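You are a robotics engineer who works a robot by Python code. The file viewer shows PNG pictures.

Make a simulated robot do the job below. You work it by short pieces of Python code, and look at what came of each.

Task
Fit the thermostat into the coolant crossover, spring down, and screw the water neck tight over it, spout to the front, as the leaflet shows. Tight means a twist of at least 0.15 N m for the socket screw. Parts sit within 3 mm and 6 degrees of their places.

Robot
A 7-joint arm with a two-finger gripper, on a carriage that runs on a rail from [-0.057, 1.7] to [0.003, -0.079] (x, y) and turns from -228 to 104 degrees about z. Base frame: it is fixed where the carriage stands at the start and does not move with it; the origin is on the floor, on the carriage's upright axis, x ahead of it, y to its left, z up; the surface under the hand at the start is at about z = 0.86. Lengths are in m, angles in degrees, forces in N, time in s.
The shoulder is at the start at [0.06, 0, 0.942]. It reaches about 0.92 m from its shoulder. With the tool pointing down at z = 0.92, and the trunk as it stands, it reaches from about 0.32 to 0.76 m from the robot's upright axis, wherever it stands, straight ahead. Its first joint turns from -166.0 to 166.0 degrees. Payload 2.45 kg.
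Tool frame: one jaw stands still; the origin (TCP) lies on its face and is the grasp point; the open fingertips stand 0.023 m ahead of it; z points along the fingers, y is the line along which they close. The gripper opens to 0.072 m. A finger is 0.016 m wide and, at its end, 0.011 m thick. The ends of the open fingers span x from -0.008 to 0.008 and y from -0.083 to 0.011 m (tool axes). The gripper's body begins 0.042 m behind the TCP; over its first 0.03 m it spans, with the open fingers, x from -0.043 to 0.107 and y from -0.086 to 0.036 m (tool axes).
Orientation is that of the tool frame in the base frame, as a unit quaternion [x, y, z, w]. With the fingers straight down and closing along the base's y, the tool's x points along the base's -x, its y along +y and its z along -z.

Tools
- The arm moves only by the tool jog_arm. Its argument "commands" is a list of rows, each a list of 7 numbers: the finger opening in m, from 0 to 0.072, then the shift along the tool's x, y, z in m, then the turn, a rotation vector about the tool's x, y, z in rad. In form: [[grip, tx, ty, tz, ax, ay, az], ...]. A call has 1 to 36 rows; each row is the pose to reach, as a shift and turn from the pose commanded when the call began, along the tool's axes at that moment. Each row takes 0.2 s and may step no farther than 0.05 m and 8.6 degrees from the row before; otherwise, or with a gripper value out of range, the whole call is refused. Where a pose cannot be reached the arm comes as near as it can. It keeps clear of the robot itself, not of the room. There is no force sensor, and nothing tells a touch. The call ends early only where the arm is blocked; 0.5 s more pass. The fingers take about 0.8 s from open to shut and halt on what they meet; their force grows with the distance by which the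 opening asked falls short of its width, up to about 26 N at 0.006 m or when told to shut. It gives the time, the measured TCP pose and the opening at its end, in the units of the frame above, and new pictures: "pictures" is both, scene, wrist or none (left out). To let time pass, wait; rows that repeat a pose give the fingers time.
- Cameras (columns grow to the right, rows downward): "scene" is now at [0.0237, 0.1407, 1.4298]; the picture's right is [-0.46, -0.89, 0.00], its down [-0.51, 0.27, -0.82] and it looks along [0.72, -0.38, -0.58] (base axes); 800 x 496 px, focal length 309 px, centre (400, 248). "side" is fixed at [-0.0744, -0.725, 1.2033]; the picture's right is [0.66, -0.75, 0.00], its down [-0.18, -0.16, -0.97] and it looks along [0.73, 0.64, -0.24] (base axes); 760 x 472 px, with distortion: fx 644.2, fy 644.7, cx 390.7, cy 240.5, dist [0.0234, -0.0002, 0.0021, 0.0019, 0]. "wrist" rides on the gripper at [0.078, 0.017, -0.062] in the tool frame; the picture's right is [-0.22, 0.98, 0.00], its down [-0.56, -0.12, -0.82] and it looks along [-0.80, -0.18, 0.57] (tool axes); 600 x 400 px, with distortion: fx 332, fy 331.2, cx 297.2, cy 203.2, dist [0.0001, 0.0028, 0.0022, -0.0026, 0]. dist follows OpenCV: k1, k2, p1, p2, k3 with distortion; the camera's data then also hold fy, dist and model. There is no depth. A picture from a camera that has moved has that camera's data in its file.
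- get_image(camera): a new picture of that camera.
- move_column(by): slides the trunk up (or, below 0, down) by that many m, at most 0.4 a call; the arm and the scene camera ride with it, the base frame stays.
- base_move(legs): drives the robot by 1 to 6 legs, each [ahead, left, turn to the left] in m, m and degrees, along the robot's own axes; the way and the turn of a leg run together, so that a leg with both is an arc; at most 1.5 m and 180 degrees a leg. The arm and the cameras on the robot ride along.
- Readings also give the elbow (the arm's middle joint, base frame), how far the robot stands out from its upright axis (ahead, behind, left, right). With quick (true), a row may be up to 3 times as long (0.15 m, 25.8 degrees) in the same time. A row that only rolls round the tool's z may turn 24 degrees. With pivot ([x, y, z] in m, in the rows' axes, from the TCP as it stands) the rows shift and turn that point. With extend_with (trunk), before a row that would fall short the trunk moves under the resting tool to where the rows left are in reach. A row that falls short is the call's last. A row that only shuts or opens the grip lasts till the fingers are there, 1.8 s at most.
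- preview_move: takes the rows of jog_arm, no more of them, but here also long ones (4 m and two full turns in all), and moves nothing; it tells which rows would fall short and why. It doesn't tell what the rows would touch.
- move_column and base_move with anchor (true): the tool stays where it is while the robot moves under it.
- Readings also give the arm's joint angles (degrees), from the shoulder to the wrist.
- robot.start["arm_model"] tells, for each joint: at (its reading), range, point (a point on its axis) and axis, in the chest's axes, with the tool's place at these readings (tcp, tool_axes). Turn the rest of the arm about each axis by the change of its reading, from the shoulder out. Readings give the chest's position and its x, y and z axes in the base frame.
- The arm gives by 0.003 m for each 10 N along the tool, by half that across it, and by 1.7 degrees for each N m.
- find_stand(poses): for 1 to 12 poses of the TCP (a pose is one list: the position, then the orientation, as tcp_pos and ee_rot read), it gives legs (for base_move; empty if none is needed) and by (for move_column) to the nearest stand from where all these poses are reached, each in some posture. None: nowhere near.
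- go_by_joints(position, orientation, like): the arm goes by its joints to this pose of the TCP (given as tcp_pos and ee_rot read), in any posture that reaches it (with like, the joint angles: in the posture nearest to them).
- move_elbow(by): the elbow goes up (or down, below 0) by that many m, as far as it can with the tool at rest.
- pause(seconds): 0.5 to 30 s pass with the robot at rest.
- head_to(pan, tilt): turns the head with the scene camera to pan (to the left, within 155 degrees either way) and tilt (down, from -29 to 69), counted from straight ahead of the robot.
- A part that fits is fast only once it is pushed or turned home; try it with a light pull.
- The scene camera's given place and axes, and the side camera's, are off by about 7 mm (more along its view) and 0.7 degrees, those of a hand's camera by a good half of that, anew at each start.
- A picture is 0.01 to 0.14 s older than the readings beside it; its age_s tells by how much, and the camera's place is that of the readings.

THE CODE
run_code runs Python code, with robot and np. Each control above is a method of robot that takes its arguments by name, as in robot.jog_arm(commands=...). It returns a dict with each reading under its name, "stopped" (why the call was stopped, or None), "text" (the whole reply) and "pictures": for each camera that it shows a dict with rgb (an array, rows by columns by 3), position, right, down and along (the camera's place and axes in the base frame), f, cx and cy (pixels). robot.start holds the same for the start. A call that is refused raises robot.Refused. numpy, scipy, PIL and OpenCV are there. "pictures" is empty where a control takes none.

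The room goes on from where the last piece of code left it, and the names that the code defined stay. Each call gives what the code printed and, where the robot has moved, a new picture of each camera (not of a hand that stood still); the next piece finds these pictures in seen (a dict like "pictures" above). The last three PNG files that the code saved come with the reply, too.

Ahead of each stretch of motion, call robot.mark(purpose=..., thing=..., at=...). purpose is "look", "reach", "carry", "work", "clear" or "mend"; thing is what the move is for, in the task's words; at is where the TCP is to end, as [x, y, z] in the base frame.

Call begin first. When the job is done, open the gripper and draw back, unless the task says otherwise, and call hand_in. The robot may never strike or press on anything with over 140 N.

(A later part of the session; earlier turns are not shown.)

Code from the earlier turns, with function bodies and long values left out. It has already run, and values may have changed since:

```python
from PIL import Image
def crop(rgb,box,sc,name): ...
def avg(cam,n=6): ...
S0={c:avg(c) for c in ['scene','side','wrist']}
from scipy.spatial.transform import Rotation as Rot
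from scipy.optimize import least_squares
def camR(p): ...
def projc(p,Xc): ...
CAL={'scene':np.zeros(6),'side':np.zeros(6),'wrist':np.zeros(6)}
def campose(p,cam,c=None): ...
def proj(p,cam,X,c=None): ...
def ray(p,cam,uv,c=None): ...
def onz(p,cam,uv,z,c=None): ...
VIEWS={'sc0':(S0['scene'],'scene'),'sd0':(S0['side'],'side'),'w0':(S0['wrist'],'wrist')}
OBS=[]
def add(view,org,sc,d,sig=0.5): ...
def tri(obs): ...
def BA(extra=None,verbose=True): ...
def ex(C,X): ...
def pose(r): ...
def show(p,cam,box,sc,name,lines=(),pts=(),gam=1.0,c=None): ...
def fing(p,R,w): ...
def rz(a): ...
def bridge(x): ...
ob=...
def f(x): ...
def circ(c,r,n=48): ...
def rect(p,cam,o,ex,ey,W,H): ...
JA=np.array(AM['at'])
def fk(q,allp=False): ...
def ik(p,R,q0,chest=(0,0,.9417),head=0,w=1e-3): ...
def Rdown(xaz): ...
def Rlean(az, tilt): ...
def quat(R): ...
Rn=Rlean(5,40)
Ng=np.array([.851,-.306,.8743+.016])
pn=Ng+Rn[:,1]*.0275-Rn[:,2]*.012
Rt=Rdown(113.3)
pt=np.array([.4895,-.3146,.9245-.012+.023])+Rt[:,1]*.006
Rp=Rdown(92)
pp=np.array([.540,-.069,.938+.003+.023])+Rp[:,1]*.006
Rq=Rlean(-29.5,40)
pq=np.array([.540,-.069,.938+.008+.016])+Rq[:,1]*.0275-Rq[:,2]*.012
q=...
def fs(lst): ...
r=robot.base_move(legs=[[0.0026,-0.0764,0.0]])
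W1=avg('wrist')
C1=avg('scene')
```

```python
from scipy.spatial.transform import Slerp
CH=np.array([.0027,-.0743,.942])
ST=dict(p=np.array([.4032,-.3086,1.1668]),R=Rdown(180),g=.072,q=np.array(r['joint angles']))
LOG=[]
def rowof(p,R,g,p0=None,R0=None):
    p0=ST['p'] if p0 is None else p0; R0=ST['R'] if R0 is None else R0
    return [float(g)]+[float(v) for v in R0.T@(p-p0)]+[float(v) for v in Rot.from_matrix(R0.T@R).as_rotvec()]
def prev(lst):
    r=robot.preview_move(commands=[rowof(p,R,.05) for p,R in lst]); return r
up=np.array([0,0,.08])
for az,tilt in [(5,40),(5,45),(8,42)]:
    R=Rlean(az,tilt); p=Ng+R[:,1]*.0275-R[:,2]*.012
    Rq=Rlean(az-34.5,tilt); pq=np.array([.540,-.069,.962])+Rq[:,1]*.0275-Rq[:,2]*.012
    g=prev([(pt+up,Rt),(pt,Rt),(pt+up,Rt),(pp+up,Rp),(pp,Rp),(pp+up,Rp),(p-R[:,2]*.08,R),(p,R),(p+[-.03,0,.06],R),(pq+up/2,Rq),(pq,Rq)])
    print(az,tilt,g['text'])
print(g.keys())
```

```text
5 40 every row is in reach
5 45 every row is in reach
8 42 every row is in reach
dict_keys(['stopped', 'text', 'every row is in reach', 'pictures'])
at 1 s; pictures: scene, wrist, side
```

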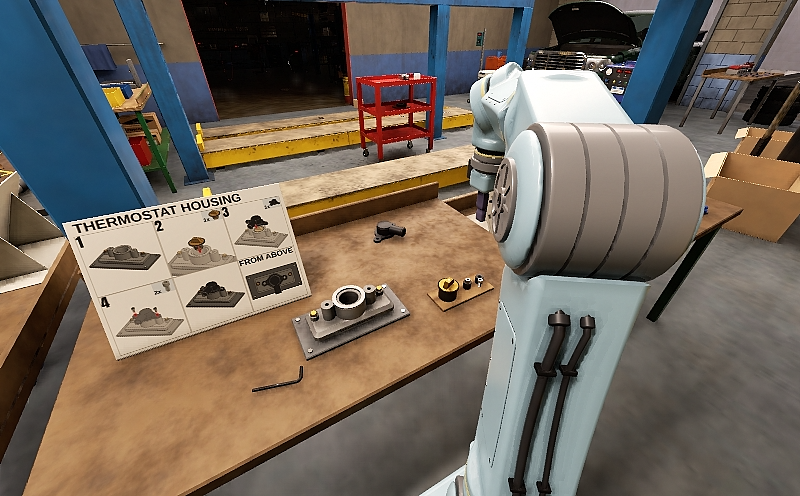

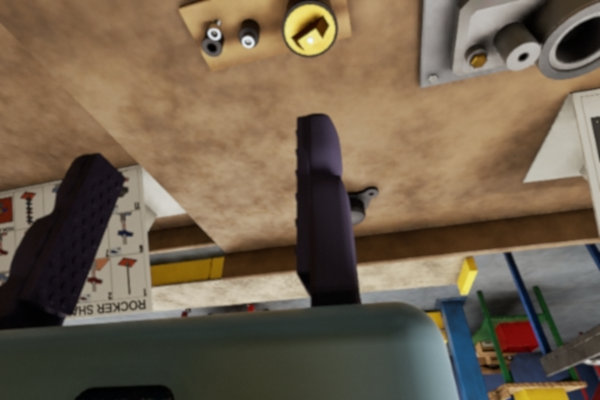

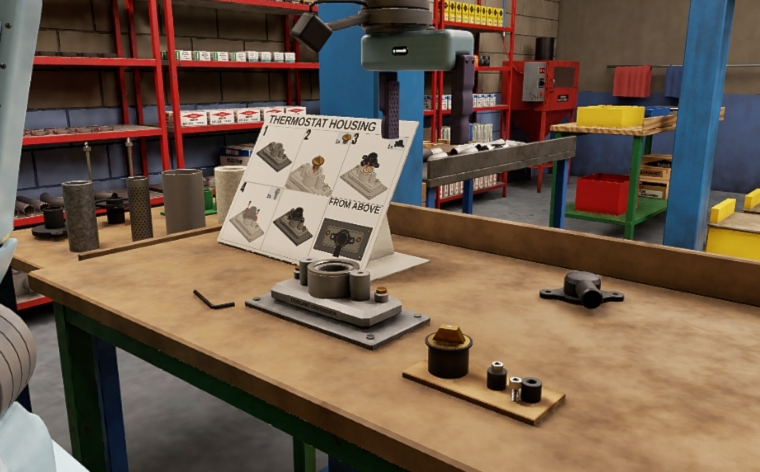

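```python
from scipy.ndimage import gaussian_filter1d
def plan(wps,v=0.035,w=7.0,blend=0.25,nmin=2,acc=3,start=None):
    """wps: list of (p,R,g). v m/row, w deg/row. returns list of (p,R,g)"""
    P=[start or (ST['p'],ST['R'],ST['g'])]+list(wps)
    cost=[]
    for a,b in zip(P[:-1],P[1:]):
        vv=b[3] if len(b)>3 else v
        cost.append(max(np.linalg.norm(b[0]-a[0])/vv,np.degrees(Rot.from_matrix(a[1].T@b[1]).magnitude())/w,1e-3))
    T=np.r_[0,np.cumsum(cost)]; M=600; tt=np.linspace(0,T[-1],M)
    pp_=np.array([np.interp(tt,T,[a[0][i] for a in P]) for i in range(3)]).T
    qq=Slerp(T,Rot.from_matrix([a[1] for a in P]))(np.clip(tt,0,T[-1])).as_quat()
    for i in range(1,M):
        if qq[i]@qq[i-1]<0: qq[i]*=-1
    gg=np.interp(tt,T,[a[2] for a in P])
    if len(P)>2 and blend>0:
        sg=blend*min(cost)/T[-1]*M
        def sm(A):
            n=int(4*sg)+1; n=min(n,M-1)
            E=np.r_[2*A[0]-A[n:0:-1],A,2*A[-1]-A[-2:-n-2:-1]]
            return gaussian_filter1d(E,max(sg,.1),axis=0)[n:-n]
        pp_=sm(pp_); qq=sm(qq)
    a=min(acc,max(1,np.ceil(T[-1]))); n=int(max(nmin,np.ceil(T[-1]+a-1)))
    vel=np.minimum(1,np.minimum(np.arange(1,n+1),np.arange(n,0,-1))/a); sfr=np.cumsum(vel)/vel.sum()
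    out=[]
    for f_ in sfr:
        x=f_*(M-1); i=min(int(x),M-2); u=x-i
        out.append((pp_[i]*(1-u)+pp_[i+1]*u,Rot.from_quat(qq[i]*(1-u)+qq[i+1]*u).as_matrix(),gg[i]*(1-u)+gg[i+1]*u))
    out[-1]=tuple(P[-1][:3])
    return out
def run(path,pictures='wrist',verbose=True,**kw):
    rows=[rowof(*a) for a in path]
    r=robot.jog_arm(commands=rows,pictures=pictures,**kw)
    p,R=pose(r)
    ST['q']=np.array(r['joint angles']); ST['r']=r
    if r['stopped']:
        print('STOPPED',r['text'])
    ST['p'],ST['R'],ST['g']=np.array(path[-1][0]),path[-1][1],path[-1][2]
    e=p-ST['p']; er=np.degrees(Rot.from_matrix(R@ST['R'].T).as_rotvec())
    wp=r['pictures'].get('wrist')
    LOG.append(dict(cmd=(ST['p'].copy(),ST['R'].copy()),read=(p,R),cam=None if wp is None else (np.array(wp['position']),camR(wp)),w=r['width'],q=ST['q'],t=r['time_s']))
    if verbose:
        print('t',r['time_s'],'rows',len(rows),'cmd',ST['p'],'err mm',np.round(e*1e3,1),'deg',np.round(er,2),'w',r['width'],'q',ST['q'])
        if wp is not None:
            print('   cam err mm',np.round((np.array(wp['position'])-ST['p']-ST['R']@HE_t)*1e3,1),'deg',np.round(np.degrees(Rot.from_matrix(camR(wp)@HE_R.T@ST['R'].T).as_rotvec()),2))
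    return r
HE_t=np.array([.078,.0174,-.0622])
HE_R=Rot.from_matrix([Rdown(180).T@camR(S0['wrist']),Rdown(180).T@camR(W1)]).mean().as_matrix(); print(HE_R.T)
ph=np.array([.4895,-.3146,.9245+.023+.022])+Rt[:,1]*.010
path=plan([(ph+[-.01,0,.06],Rt,.028),(ph,Rt,.028,.025)])
print(len(path))
robot.mark(purpose="reach",thing="thermostat",at=[0.495,-0.312,0.936])
r=run(path)
W2=avg('wrist'); C2=avg('scene'); D2=avg('side'); P2=(ST['p'].copy(),ST['R'].copy())
```

```text
[[-0.2179  0.976   0.0003]
 [-0.5596 -0.1246 -0.8194]
 [-0.7996 -0.1787  0.5733]]
14
t 4.7 rows 14 cmd [ 0.4987 -0.3106  0.9695] err mm [-0.1 -0.4 -0.1] deg [-0.03  0.16 -0.04] w 0.0274 q [ 25.1  24.7  -4.6  98.4 -16.   67.1  17.7]
   cam err mm [-1.  -0.1 -1.2] deg [0.08 0.1  0.28]
at 5 s; pictures: scene, wrist, side
```

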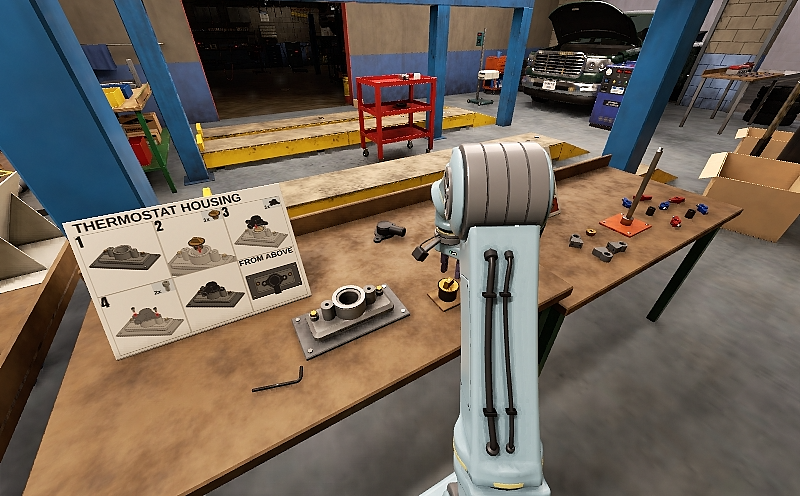

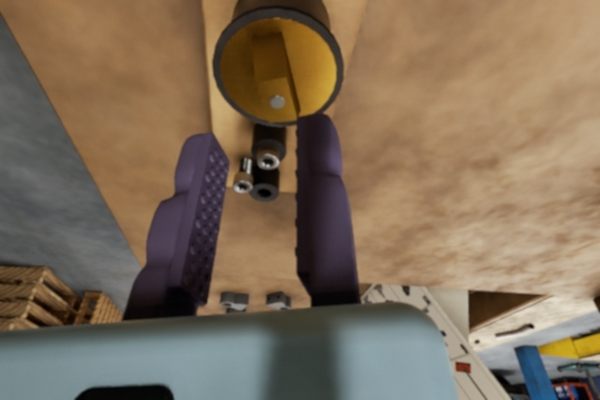

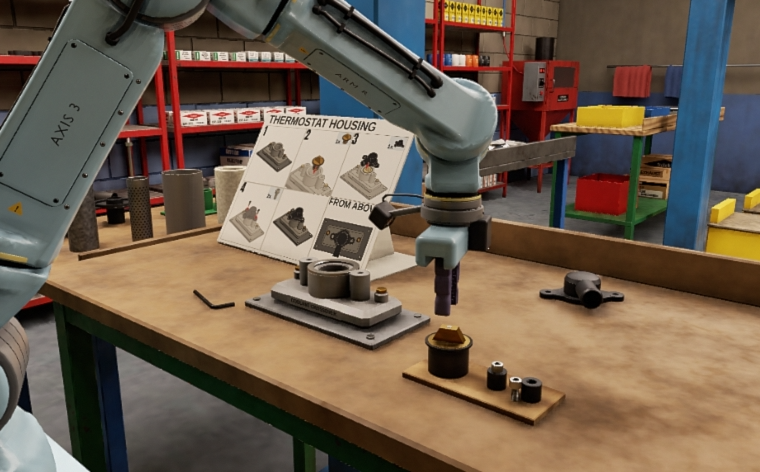

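```python
show(W2,'wrist',(170,0,370,210),6,'a.png',gam=.7)
show(D2,'side',(360,190,560,410),6,'b.png',fing(*P2,.028),gam=.7)
im1=Image.fromarray(W1['rgb']).crop((170,0,360,80)).resize((190*7,80*7),Image.BICUBIC)
im2=Image.fromarray(W1['rgb']).crop((410,0,600,100)).resize((190*7,100*7),Image.BICUBIC)
im=Image.new('RGB',(1330,1260)); im.paste(im1,(0,0)); im.paste(im2,(0,560)); im.save('c.png')
```

```text
at 5 s; pictures: a.png, b.png, c.png
```

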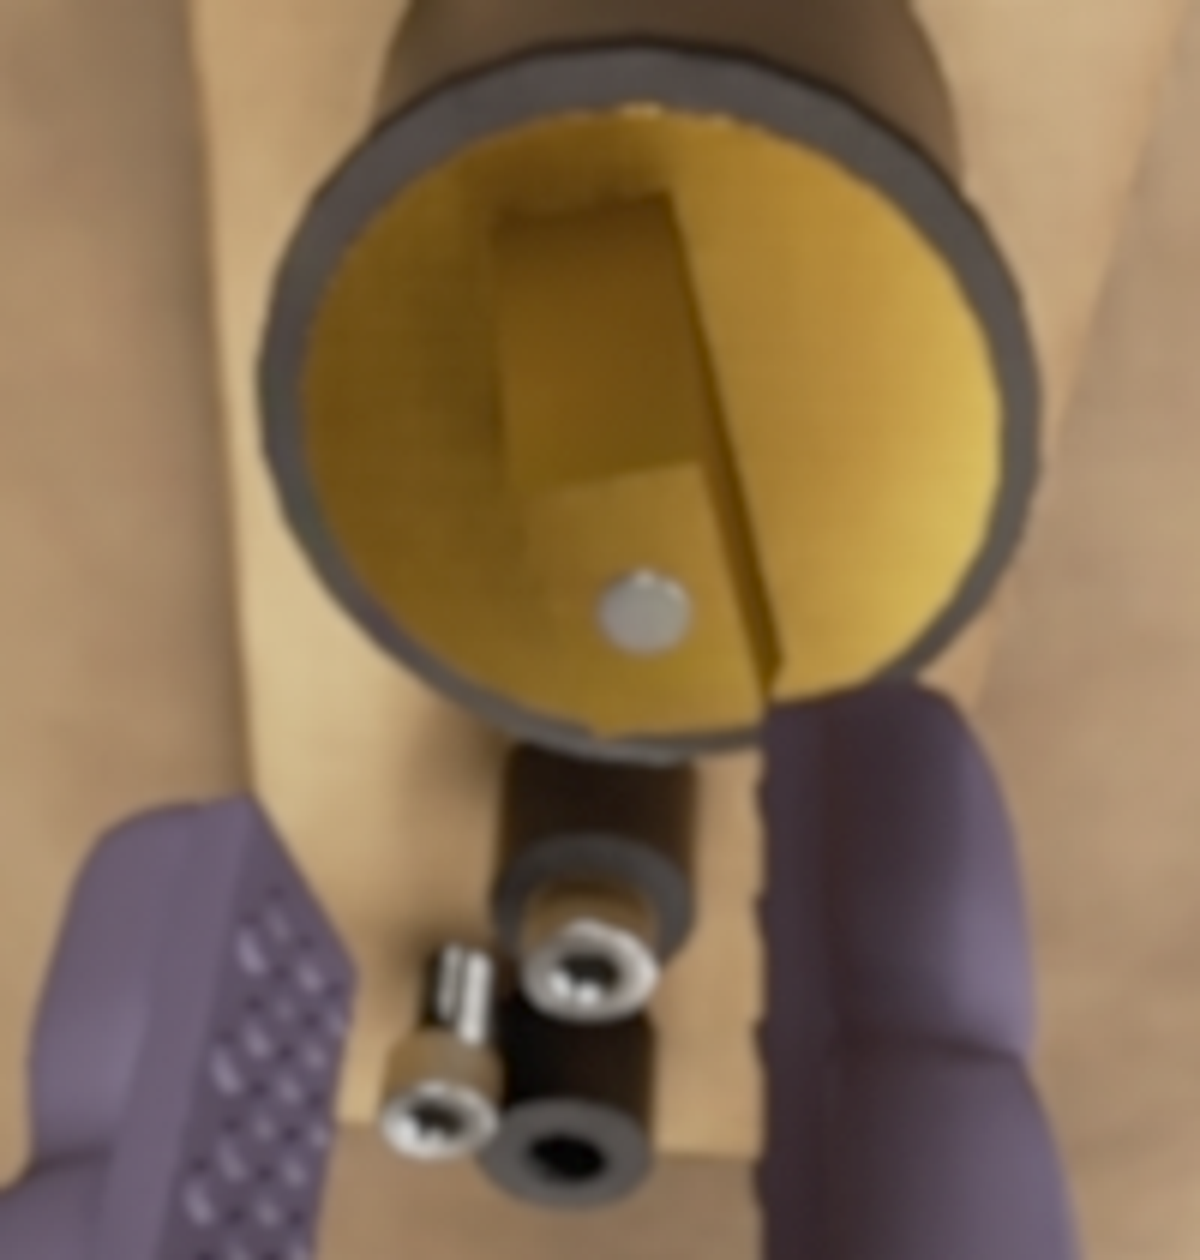

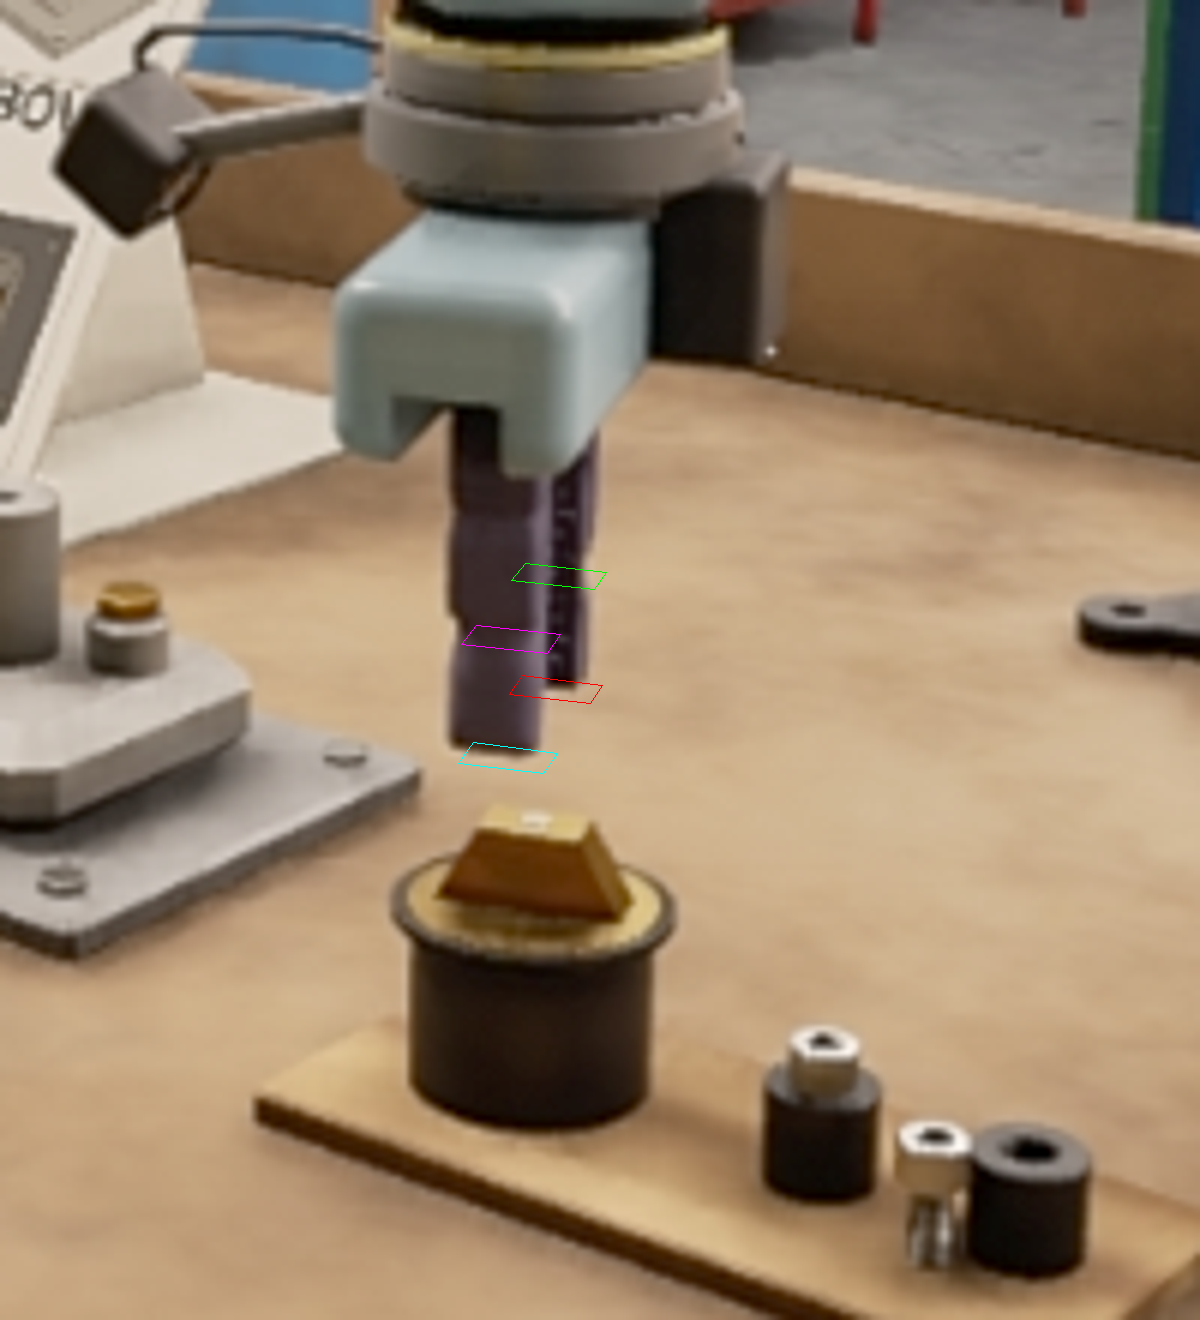

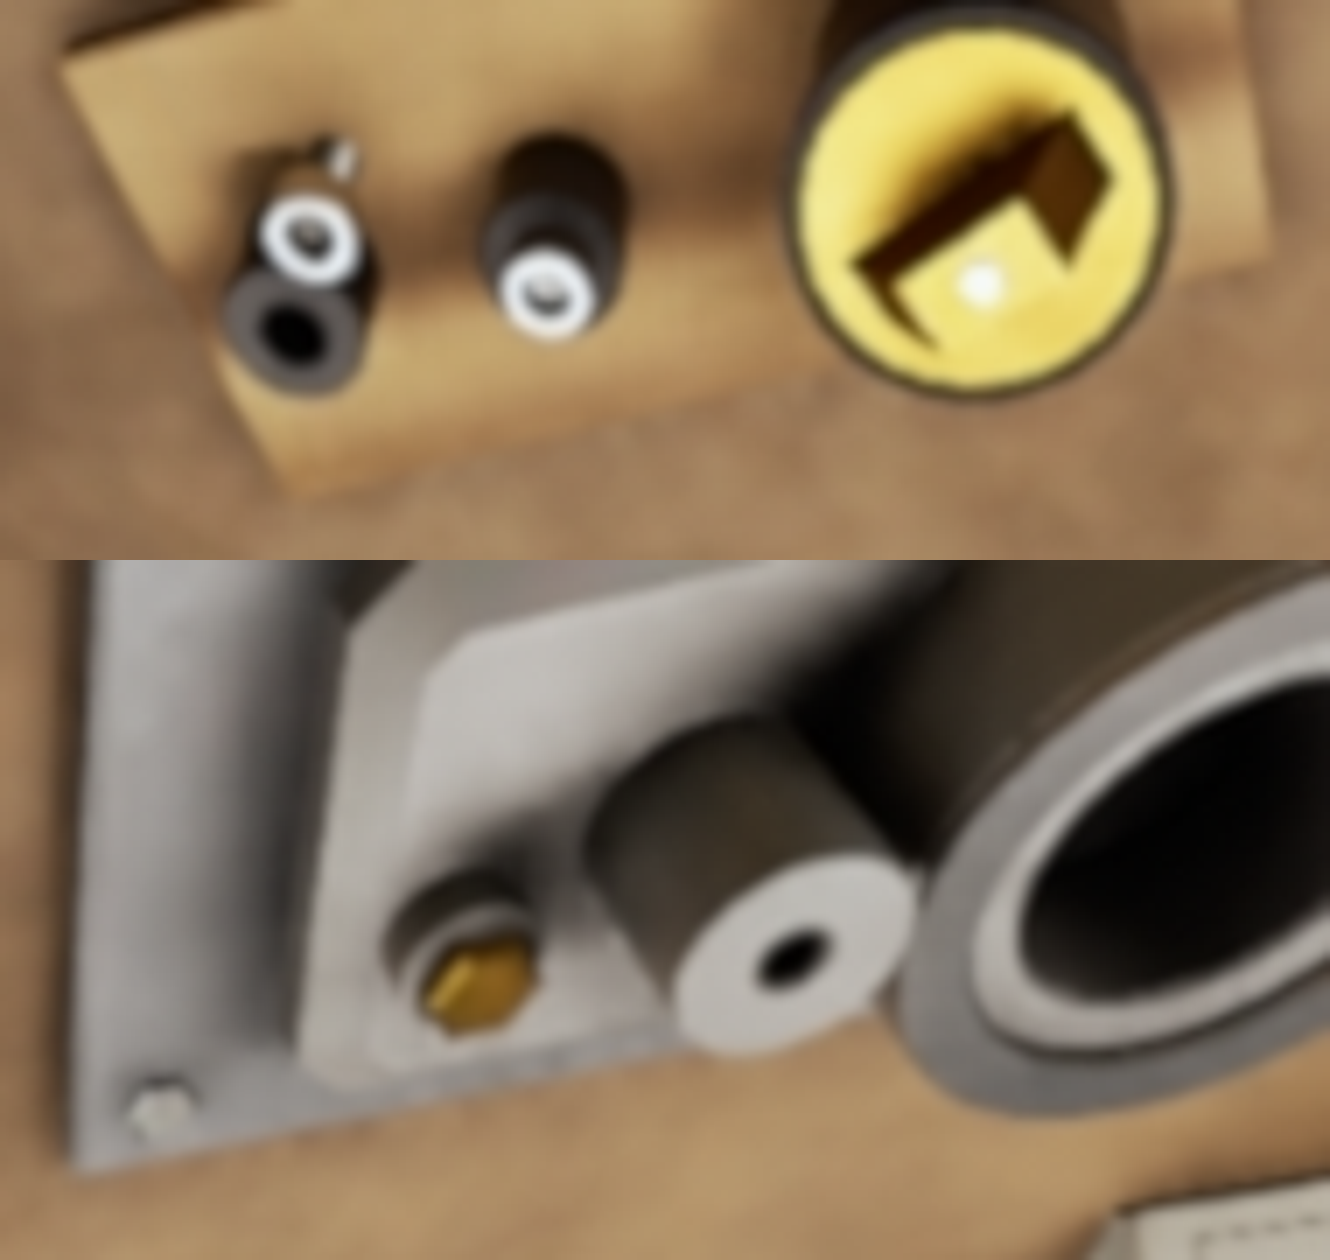

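```python
TP={}  # tool pose per view id
def wview(name,p,P,w=None):
    TP[name]=(np.array(P[0]),np.array(P[1])); q=dict(p); q['tool']=name; VIEWS[name]=(q,'wrist')
wview('w0',S0['wrist'],(np.array([.4005,-.2343,1.1668]),Rdown(180)))
wview('w1',W1,(np.array([.4032,-.3086,1.1668]),Rdown(180)))
wview('w2',W2,P2)
VIEWS['sc1']=(C1,'scene')
DV={k:np.zeros(6) for k in TP}
def toolpose(n,dv=None):
    d=DV.get(n,np.zeros(6)) if dv is None else dv
    return TP[n][0]+d[:3], Rot.from_rotvec(d[3:]).as_matrix()@TP[n][1]
def campose(p,cam,c=None,dv=None):
    c=CAL[cam] if c is None else c
    if cam=='wrist':
        tp,tR=toolpose(p['tool'],dv)
        return tp+tR@(HE_t+c[:3]), tR@HE_R@Rot.from_rotvec(c[3:]).as_matrix()
    R=camR(p); return np.array(p['position'])+R@c[:3], R@Rot.from_rotvec(c[3:]).as_matrix()
def proj(p,cam,X,c=None,dv=None):
    t,R=campose(p,cam,c,dv); return projc(p,(np.atleast_2d(X)-t)@R)
add('w1',(170,0),7,dict(sB=(310,238),sA=(548,293),hB=(293,332),pin=(982,285),tFR=(60,68),tBR=(295,502),tBL=(1275,260)))
add('w1',(410,-80),7,dict(holeR=(793,960),bBR=(160,1110),plugR=(481,985),cBR=(75,1175)))
add('w2',(170,0),6,dict(pin=(645,616),sA=(589,974),sB=(438,1121),hB=(567,1154)))
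FOB=[]
def addf(view,tool,org,sc,w,d,sig=.6):
    for k,(U,V) in d.items(): FOB.append((view,tool,k,w,np.array([org[0]+U/sc,org[1]+V/sc]),sig))
addf('w2','w2',(170,0),6,.028,dict(mn=(248,793),mf=(357,972),sn=(768,703)))
addf('w0','w0',(0,90),3.6,.072,dict(mn=(356,229),mf=(450,318),sn=(1073,100)))
addf('sd0','w0',(220,0),7,.072,dict(sn=(797,938),sf=(866,935),mn=(1167,970)))
addf('sd0','w2',(360,190),6,.028,dict(sf=(577,686)))
FP=np.array([.008,.023,0.])
def fpt(k,w,F): 
    return np.array([F[0] if k[1]=='n' else -F[0], F[2] if k[0]=='s' else -w-F[2], F[1]])
SIGV={}
def BA(extra=None,verbose=True,only=None):
    global FP
    names=sorted({o[1] for o in OBS if sum(q[1]==o[1] for q in OBS)>1})
    X0=np.array([tri([o for o in OBS if o[1]==n]) for n in names])
    cams=['scene','side','wrist']; tv=list(TP)
    pri={'scene':[.005,.005,.008,.008,.008,.008],'side':[.005,.005,.008,.008,.008,.008],'wrist':[.003,.003,.003,.005,.005,.005]}
    n0=21+6*len(tv)
    def un(x): return {c:x[6*i:6*i+6] for i,c in enumerate(cams)},x[18:21],dict(zip(tv,x[21:n0].reshape(-1,6))),dict(zip(names,x[n0:].reshape(-1,3)))
    byv={}
    for o in OBS:
        if o[1] in names: byv.setdefault(o[0],[]).append(o)
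    def f(x):
        C,F,D,X=un(x); r=[]
        for v,os_ in byv.items():
            p,c=VIEWS[v]
            r+=list(((proj(p,c,np.array([X[o[1]] for o in os_]),C[c],D.get(v))-np.array([o[2] for o in os_]))/np.array([o[3] for o in os_])[:,None]).ravel())
        for v,t,k,w,uv,sg in FOB:
            p,c=VIEWS[v]; tp,tR=toolpose(t,D[t]); r+=list((proj(p,c,tp+tR@fpt(k,w,F),C[c],D.get(v))[0]-uv)/sg)
        for c in cams: r+=list(C[c]/pri[c])
        r+=list((F-[.0078,.0228,.0002])/.0005)
        for t in tv: r+=list(D[t]/SIGV.get(t,np.array([.0004]*3+[.002]*3)))
        if extra: r+=list(extra(C,X))
        return np.array(r)
    x0=np.r_[np.concatenate([CAL[c] for c in cams]),FP,np.concatenate([DV.get(t,np.zeros(6)) for t in tv]),X0.ravel()]
    so=least_squares(f,x0,x_scale=0.001,loss='soft_l1',f_scale=2)
    C,F,D,X=un(so.x); CAL.update(C); DV.update(D); FP=F
    cov=np.linalg.inv(so.jac.T@so.jac); sd=np.sqrt(np.diag(cov))
    if verbose:
        print('cost',so.cost,len(so.fun)-len(so.x))
        for i,c in enumerate(cams): print(c,C[c],sd[6*i:6*i+6])
        print('F',F,sd[18:21])
        for t in tv: print(t,np.round(D[t][:3]*1e3,1),np.round(np.degrees(D[t][3:]),2))
        for i,n in enumerate(names):
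            if only and n not in only: continue
            print(n,X[n],np.round(sd[n0+3*i:n0+3+3*i]*1e3,1),[(o[0],np.round(proj(*VIEWS[o[0]],X[n])[0]-o[2],1).tolist()) for o in OBS if o[1]==n])
        if not only:
          for v,t,k,w,uv,sg in FOB:
            tp,tR=toolpose(t); print(v,k,np.round(proj(*VIEWS[v],tp+tR@fpt(k,w,F))[0]-uv,1),end='; ')
    return X
CAL['wrist']=np.zeros(6)
X=BA(ex)
```

```text
cost 17.89842388065007 98
scene [ 0.0005 -0.0015 -0.0008  0.0071  0.0008  0.0068] [0.0036 0.0031 0.003  0.0037 0.0042 0.0034]
side [ 0.0006  0.0014 -0.0023 -0.002  -0.0005 -0.0041] [0.0022 0.0022 0.0023 0.003  0.0031 0.0021]
wrist [-0.0007 -0.0009  0.0007  0.0025 -0.003   0.0027] [0.0005 0.0003 0.0007 0.0024 0.0026 0.0022]
F [0.0075 0.0228 0.0009] [0.0001 0.0005 0.0002]
w0 [ 0.   0.1 -0. ] [ 0.   -0.02  0.04]
w1 [ 0.  -0.1 -0. ] [-0.    0.01  0.02]
w2 [-0. -0.  0.] [ 0.03  0.02 -0.04]
bBR [ 0.5969 -0.1848  0.8736] [1.2 0.9 1.3] [('sd0', [0.0, -0.2]), ('sc0', [-0.7, 0.3]), ('w0', [-0.5, -0.1]), ('w1', [0.1, -0.0])]
bFL [0.4874 0.0429 0.8736] [1.6 1.6 1.3] [('sd0', [0.0, -0.1]), ('sc0', [0.1, 0.1])]
bFR [ 0.4959 -0.188   0.8736] [0.9 0.8 1.3] [('sd0', [0.4, -0.0]), ('sc0', [-0.0, -0.1]), ('w0', [0.1, -0.2])]
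cBR [ 0.6118 -0.1965  0.8679] [1.4 1.  1.6] [('sd0', [0.3, -0.1]), ('w0', [-0.1, -0.0]), ('w1', [0.2, -0.1])]
cFL [0.4733 0.0533 0.8689] [1.7 1.7 1.7] [('sd0', [-0.2, 0.2]), ('sc0', [-0.1, -0.5])]
cFR [ 0.4846 -0.2019  0.8676] [1.3 1.2 1.3] [('sd0', [0.1, -0.1]), ('sc0', [0.0, 0.2])]
dome [ 0.8567 -0.3082  0.8975] [3.  1.7 2. ] [('sd0', [-0.1, 0.1]), ('sc0', [0.0, -0.4])]
hB [ 0.4946 -0.4234  0.8884] [0.6 0.8 1. ] [('sd0', [-0.2, 0.3]), ('w0', [0.1, 0.1]), ('w1', [0.1, 0.2]), ('w2', [-0.1, 0.1])]
holeL [ 0.5403 -0.019   0.9355] [1.3 1.3 1.3] [('sd0', [0.1, -0.1]), ('sc0', [0.1, 0.1]), ('w0', [0.0, -0.0])]
holeR [ 0.544  -0.1226  0.9355] [1.1 0.9 1.2] [('sd0', [-0.1, 0.1]), ('sc0', [0.0, 0.1]), ('w0', [0.1, 0.2]), ('w1', [-0.1, -0.1])]
keyB [0.4336 0.0796 0.8649] [1.6 1.8 1.6] [('sd0', [0.0, -0.0]), ('sc0', [0.0, 0.0])]
keyL [0.456  0.1646 0.865 ] [1.9 2.1 1.7] [('sd0', [0.0, 0.2]), ('sc0', [-0.1, -0.0])]
keyS [0.4639 0.0684 0.8649] [1.7 1.8 1.6] [('sd0', [0.0, -0.1]), ('sc0', [0.1, 0.1])]
lBL [0.6627 0.4099 0.8659] [4.6 4.6 3.6] [('sc0', [-0.0, -0.1]), ('sd0', [-0.1, 0.1])]
lTR [ 0.8148 -0.006   1.1254] [3.9 2.7 2.2] [('sc0', [0.0, -0.4]), ('sd0', [-0.1, 0.3])]
nL [ 0.8217 -0.2686  0.8711] [2.8 1.7 2. ] [('sd0', [0.0, -0.0]), ('sc0', [-0.0, 0.0])]
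pin [ 0.4909 -0.317   0.9235] [0.4 0.6 0.9] [('sd0', [-0.2, -0.1]), ('sc0', [-0.4, 0.8]), ('w0', [0.1, -0.0]), ('w1', [-0.2, -0.1]), ('w2', [0.1, 0.2])]
plugR [ 0.5535 -0.1542  0.9162] [1.1 0.9 1.4] [('sd0', [-0.3, 0.2]), ('sc0', [0.5, 0.3]), ('w0', [0.0, -0.1]), ('w1', [0.1, 0.5])]
sA [ 0.493  -0.3816  0.8968] [0.5 0.7 1. ] [('sd0', [-0.1, -0.1]), ('sc0', [0.1, -0.4]), ('w0', [-0.2, 0.1]), ('w1', [-0.2, 0.2]), ('w2', [-0.1, -0.4])]
sB [ 0.4793 -0.413   0.8934] [0.6 0.8 1. ] [('sd0', [0.1, 0.0]), ('sc0', [0.3, -0.1]), ('w0', [0.0, 0.1]), ('w1', [0.1, 0.1]), ('w2', [-0.1, -0.1])]
spout [ 0.7958 -0.3533  0.8857] [2.7 1.6 1.9] [('sd0', [0.0, -0.1]), ('sc0', [-0.0, 0.2])]
tBL [ 0.5267 -0.2759  0.8683] [1.6 0.8 2.7] [('sc0', [-0.2, -0.6]), ('w0', [0.3, 0.1]), ('w1', [-0.4, -0.3])]
tBR [ 0.5334 -0.4444  0.8668] [0.8 0.9 1.1] [('sd0', [0.2, -0.6]), ('w0', [-0.2, -0.0]), ('w1', [0.1, -0.2])]
tFL [ 0.4522 -0.2799  0.867 ] [1.1 1.  1.1] [('sd0', [0.0, -0.1]), ('sc0', [0.1, 0.1])]
tFR [ 0.4595 -0.4475  0.8671] [0.7 0.9 1.1] [('sd0', [0.1, 0.4]), ('w0', [0.1, 0.0]), ('w1', [0.1, -0.1])]
w2 mn [0.7 0.5]; w2 mf [-0.3 -0.1]; w2 sn [0.  0.3]; w0 mn [-0.3 -0.7]; w0 mf [0.1 0.3]; w0 sn [-0.  -0.3]; sd0 sn [-0.   0.1]; sd0 sf [ 0.4 -0.4]; sd0 mn [-0.2  0.1]; sd0 sf [-0.4  0.4];
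at 5 s; pictures: none, as the robot has not moved
```

```python
ob+= [('w2',(170,0),6,dict(bfl=(492,225),bbl=(668,197),tfl=(515,490),tbl=(700,461),bbr=(780,668))),
      ('w1',(170,0),7,dict(bfr=(852,263),tfr=(897,283),tfl=(1022,200),bfl=(1070,108),bbl=(1113,180),tbl=(1070,270),tbr=(942,352)))]
def f(x):
    o=bridge(x); r=[]
    for v,org,sc,d in ob:
        for k,uv in d.items(): r+=list(proj(*VIEWS[v],o[k])[0]-(np.array(org)+np.array(uv)/sc))
    return np.array(r)
so=least_squares(f,[.49,-.315,.926,.015,.036,.02,.012,20],x_scale=[.001]*7+[1]); print(so.x,np.round(so.fun,1)); TB=so.x
o=bridge(TB); zf=TB[2]-TB[3]
L=[[o[k] for k in ['bfl','bfr','bbr','bbl','bfl','tfl','tfr','tbr','tbl','tfl']],circ([TB[0],TB[1],zf],.0272),circ([TB[0],TB[1],zf],.024),circ(X['sA'],.0065),circ(X['sB'],.0065),circ(X['hB'],.011)]
show(*VIEWS['w2'],(170,0,370,210),6,'a.png',L,gam=.7)
```

```text
[ 0.4908 -0.317   0.9223  0.0151  0.037   0.02    0.0115 21.643 ] [-1.1 -0.5  0.4  0.3  0.  -0.4  0.1 -0.4 -0.2  0.3 -0.   0.5 -0.1  0.3 -1.  -0.3  0.9  0.2  0.3  0.3  0.   1.1  0.4 -0.   0.   0.6  0.1  1.   0.2
 -0.1  0.  -0.1 -0.8 -0.5  0.2 -1.  -1.  -0.4 -0.2  0.2 -0.2  0.1  0.2 -0.1  0.2 -0.1 -0.5  0.3  0.1 -0.1]
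at 5 s; pictures: a.png
```

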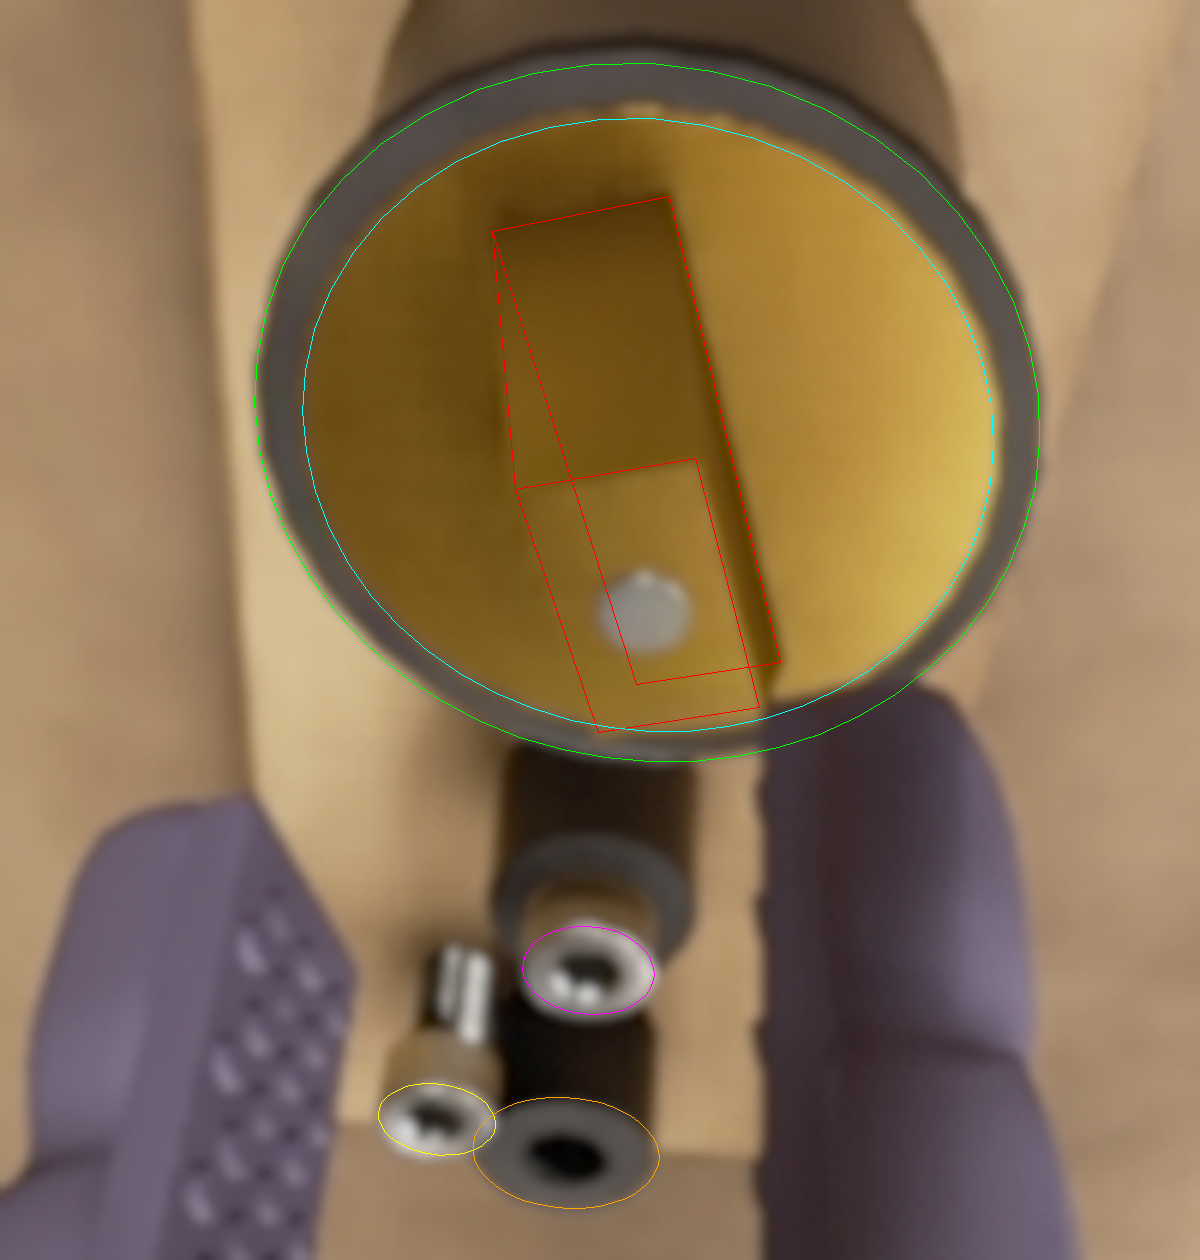

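```python
Rt=Rdown(111.6); c=np.array([TB[0],TB[1],.9072+.003+.023])
path=plan([(c+Rt[:,1]*.009+[0,0,.008],Rt,.028,.012),(c+Rt[:,1]*.0064,Rt,.028,.006)],acc=2)
r=run(path)
W3=avg('wrist',3); wview('w3',W3,(ST['p'],ST['R']))
show(*VIEWS['w3'],(150,0,400,260),5,'a.png',L,gam=.7)
r=run([(ST['p'],ST['R'],0.0)])
W4=avg('wrist',3); wview('w4',W4,(ST['p'],ST['R']))
show(*VIEWS['w4'],(150,0,400,260),5,'b.png',L,gam=.7)
```

```text
t 6.2 rows 5 cmd [ 0.4967 -0.3146  0.9332] err mm [0.4 0.1 0.9] deg [ 0.09 -0.06  0.16] w 0.0274 q [ 25.3  27.1  -4.9 101.4 -13.3  60.5  20.3]
   cam err mm [-1.8 -0.4 -0. ] deg [0.23 0.09 0.24]
t 6.9 rows 1 cmd [ 0.4967 -0.3146  0.9332] err mm [0.4 0.  0.8] deg [ 0.09 -0.06  0.16] w 0.011 q [ 25.3  27.1  -4.9 101.4 -13.3  60.5  20.4]
   cam err mm [-1.8 -0.4 -0.2] deg [0.23 0.09 0.24]
at 7 s; pictures: scene, wrist, side, a.png, b.png
```

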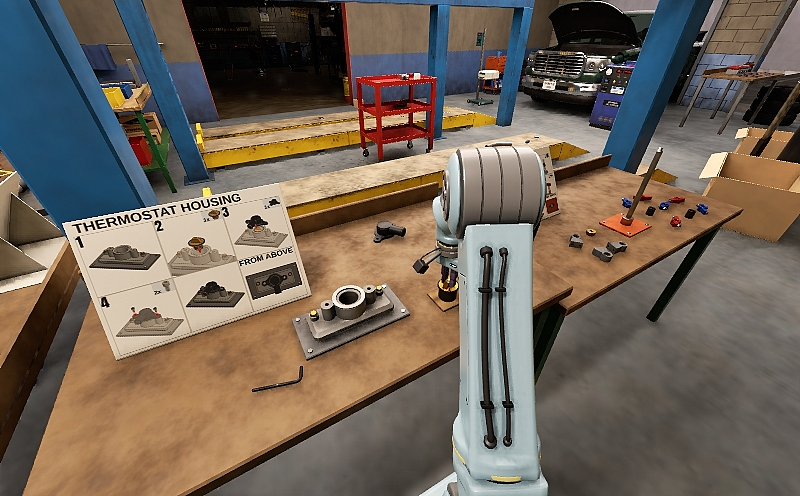

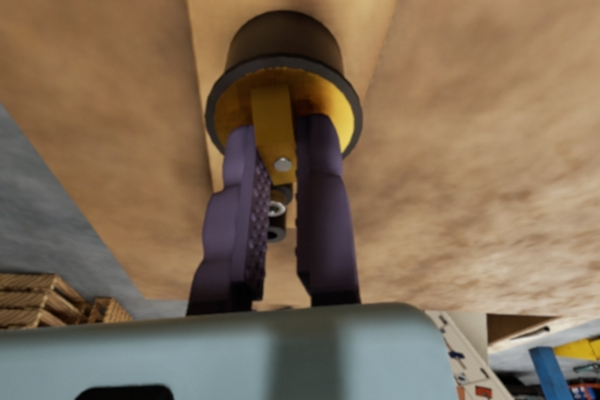

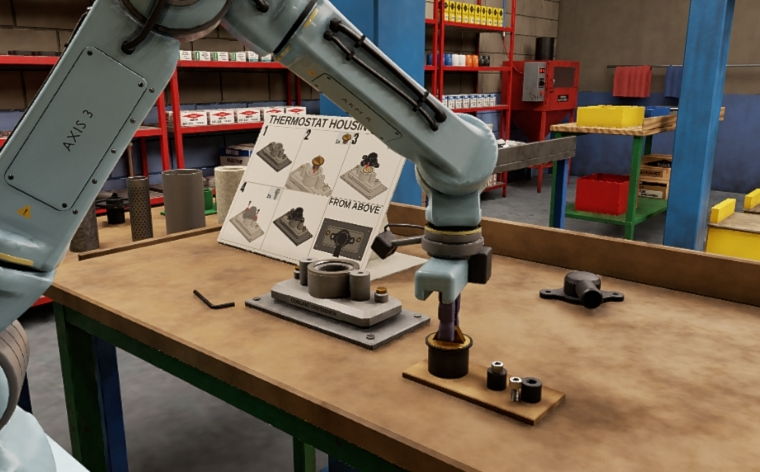

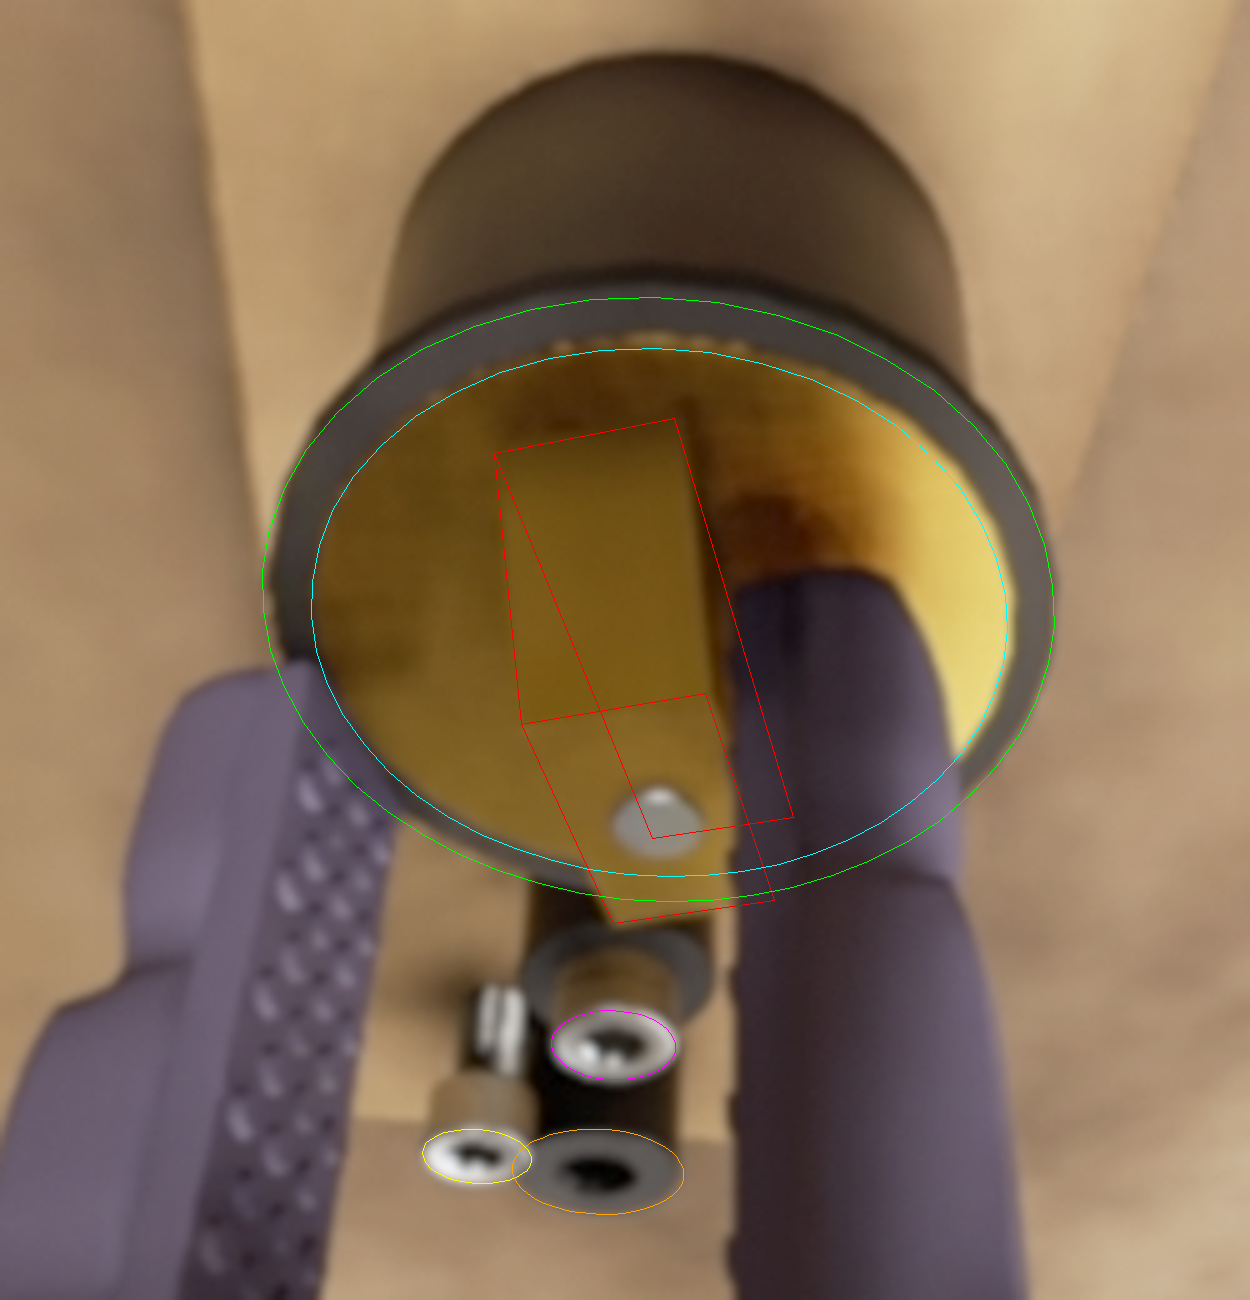

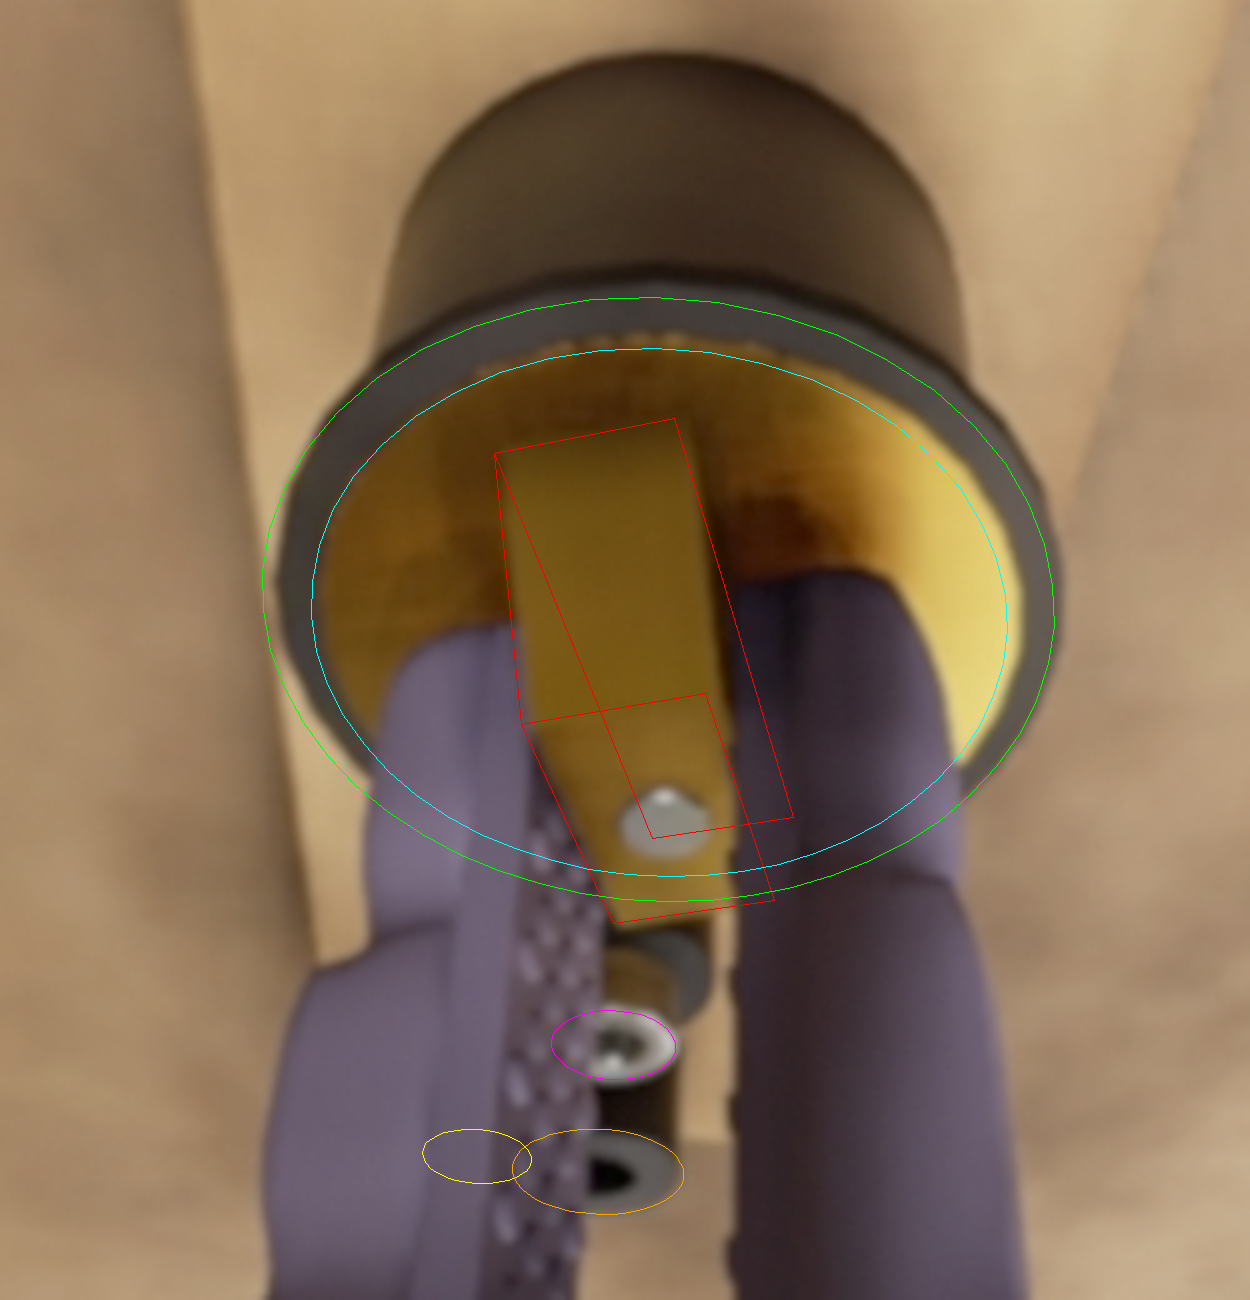

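```python
add('w3',(150,0),5,dict(pin=(657,826),sA=(615,1047),sB=(477,1157),hB=(598,1174)))
B=(X['holeL']+X['holeR'])/2; print(B)
Rp=Rdown(92.1); pB=np.array([B[0],B[1],0])+Rp[:,1]*.006
robot.mark(purpose="carry",thing="thermostat",at=[float(pB[0]),float(pB[1]),0.961])
p=ST['p']
path=plan([(p+[0,0,.05],Rt,0,.02),(p+[0.003,0.02,.092],Rt,0,.03),(pB+[-.004,-.03,1.028],Rp,0),(pB+[0,0,1.008],Rp,0,.02)],blend=.3)
r=run(path)
W5=avg('wrist'); wview('w5',W5,(ST['p'],ST['R'])); D5=avg('side'); C5=avg('scene')
Tc=ST['p']+ST['R']@[0,-.006,.026]
L2=[circ(B,.0378),circ(B,.0285),circ(B-[0,0,.003],.0218),circ(X['holeL'],.004),circ(X['holeR'],.004),circ(X['holeR'],.014),circ(Tc,.0272)]
show(*VIEWS['w5'],(150,0,420,220),5,'a.png',L2,gam=.8)
show(D5,'side',(270,190,400,310),9,'b.png',L2,gam=.8)
```

```text
[ 0.5422 -0.0708  0.9355]
t 10.2 rows 14 cmd [ 0.5482 -0.0706  1.008 ] err mm [-0.2  0.2  1.3] deg [-0.    0.16  0.17] w 0.0003 q [ -1.4  21.   -1.2  96.8 -20.1  73.3  67.5]
   cam err mm [-2.1 -0.7  0.2] deg [-0.16  0.06  0.27]
at 10 s; pictures: scene, wrist, side, a.png, b.png
```

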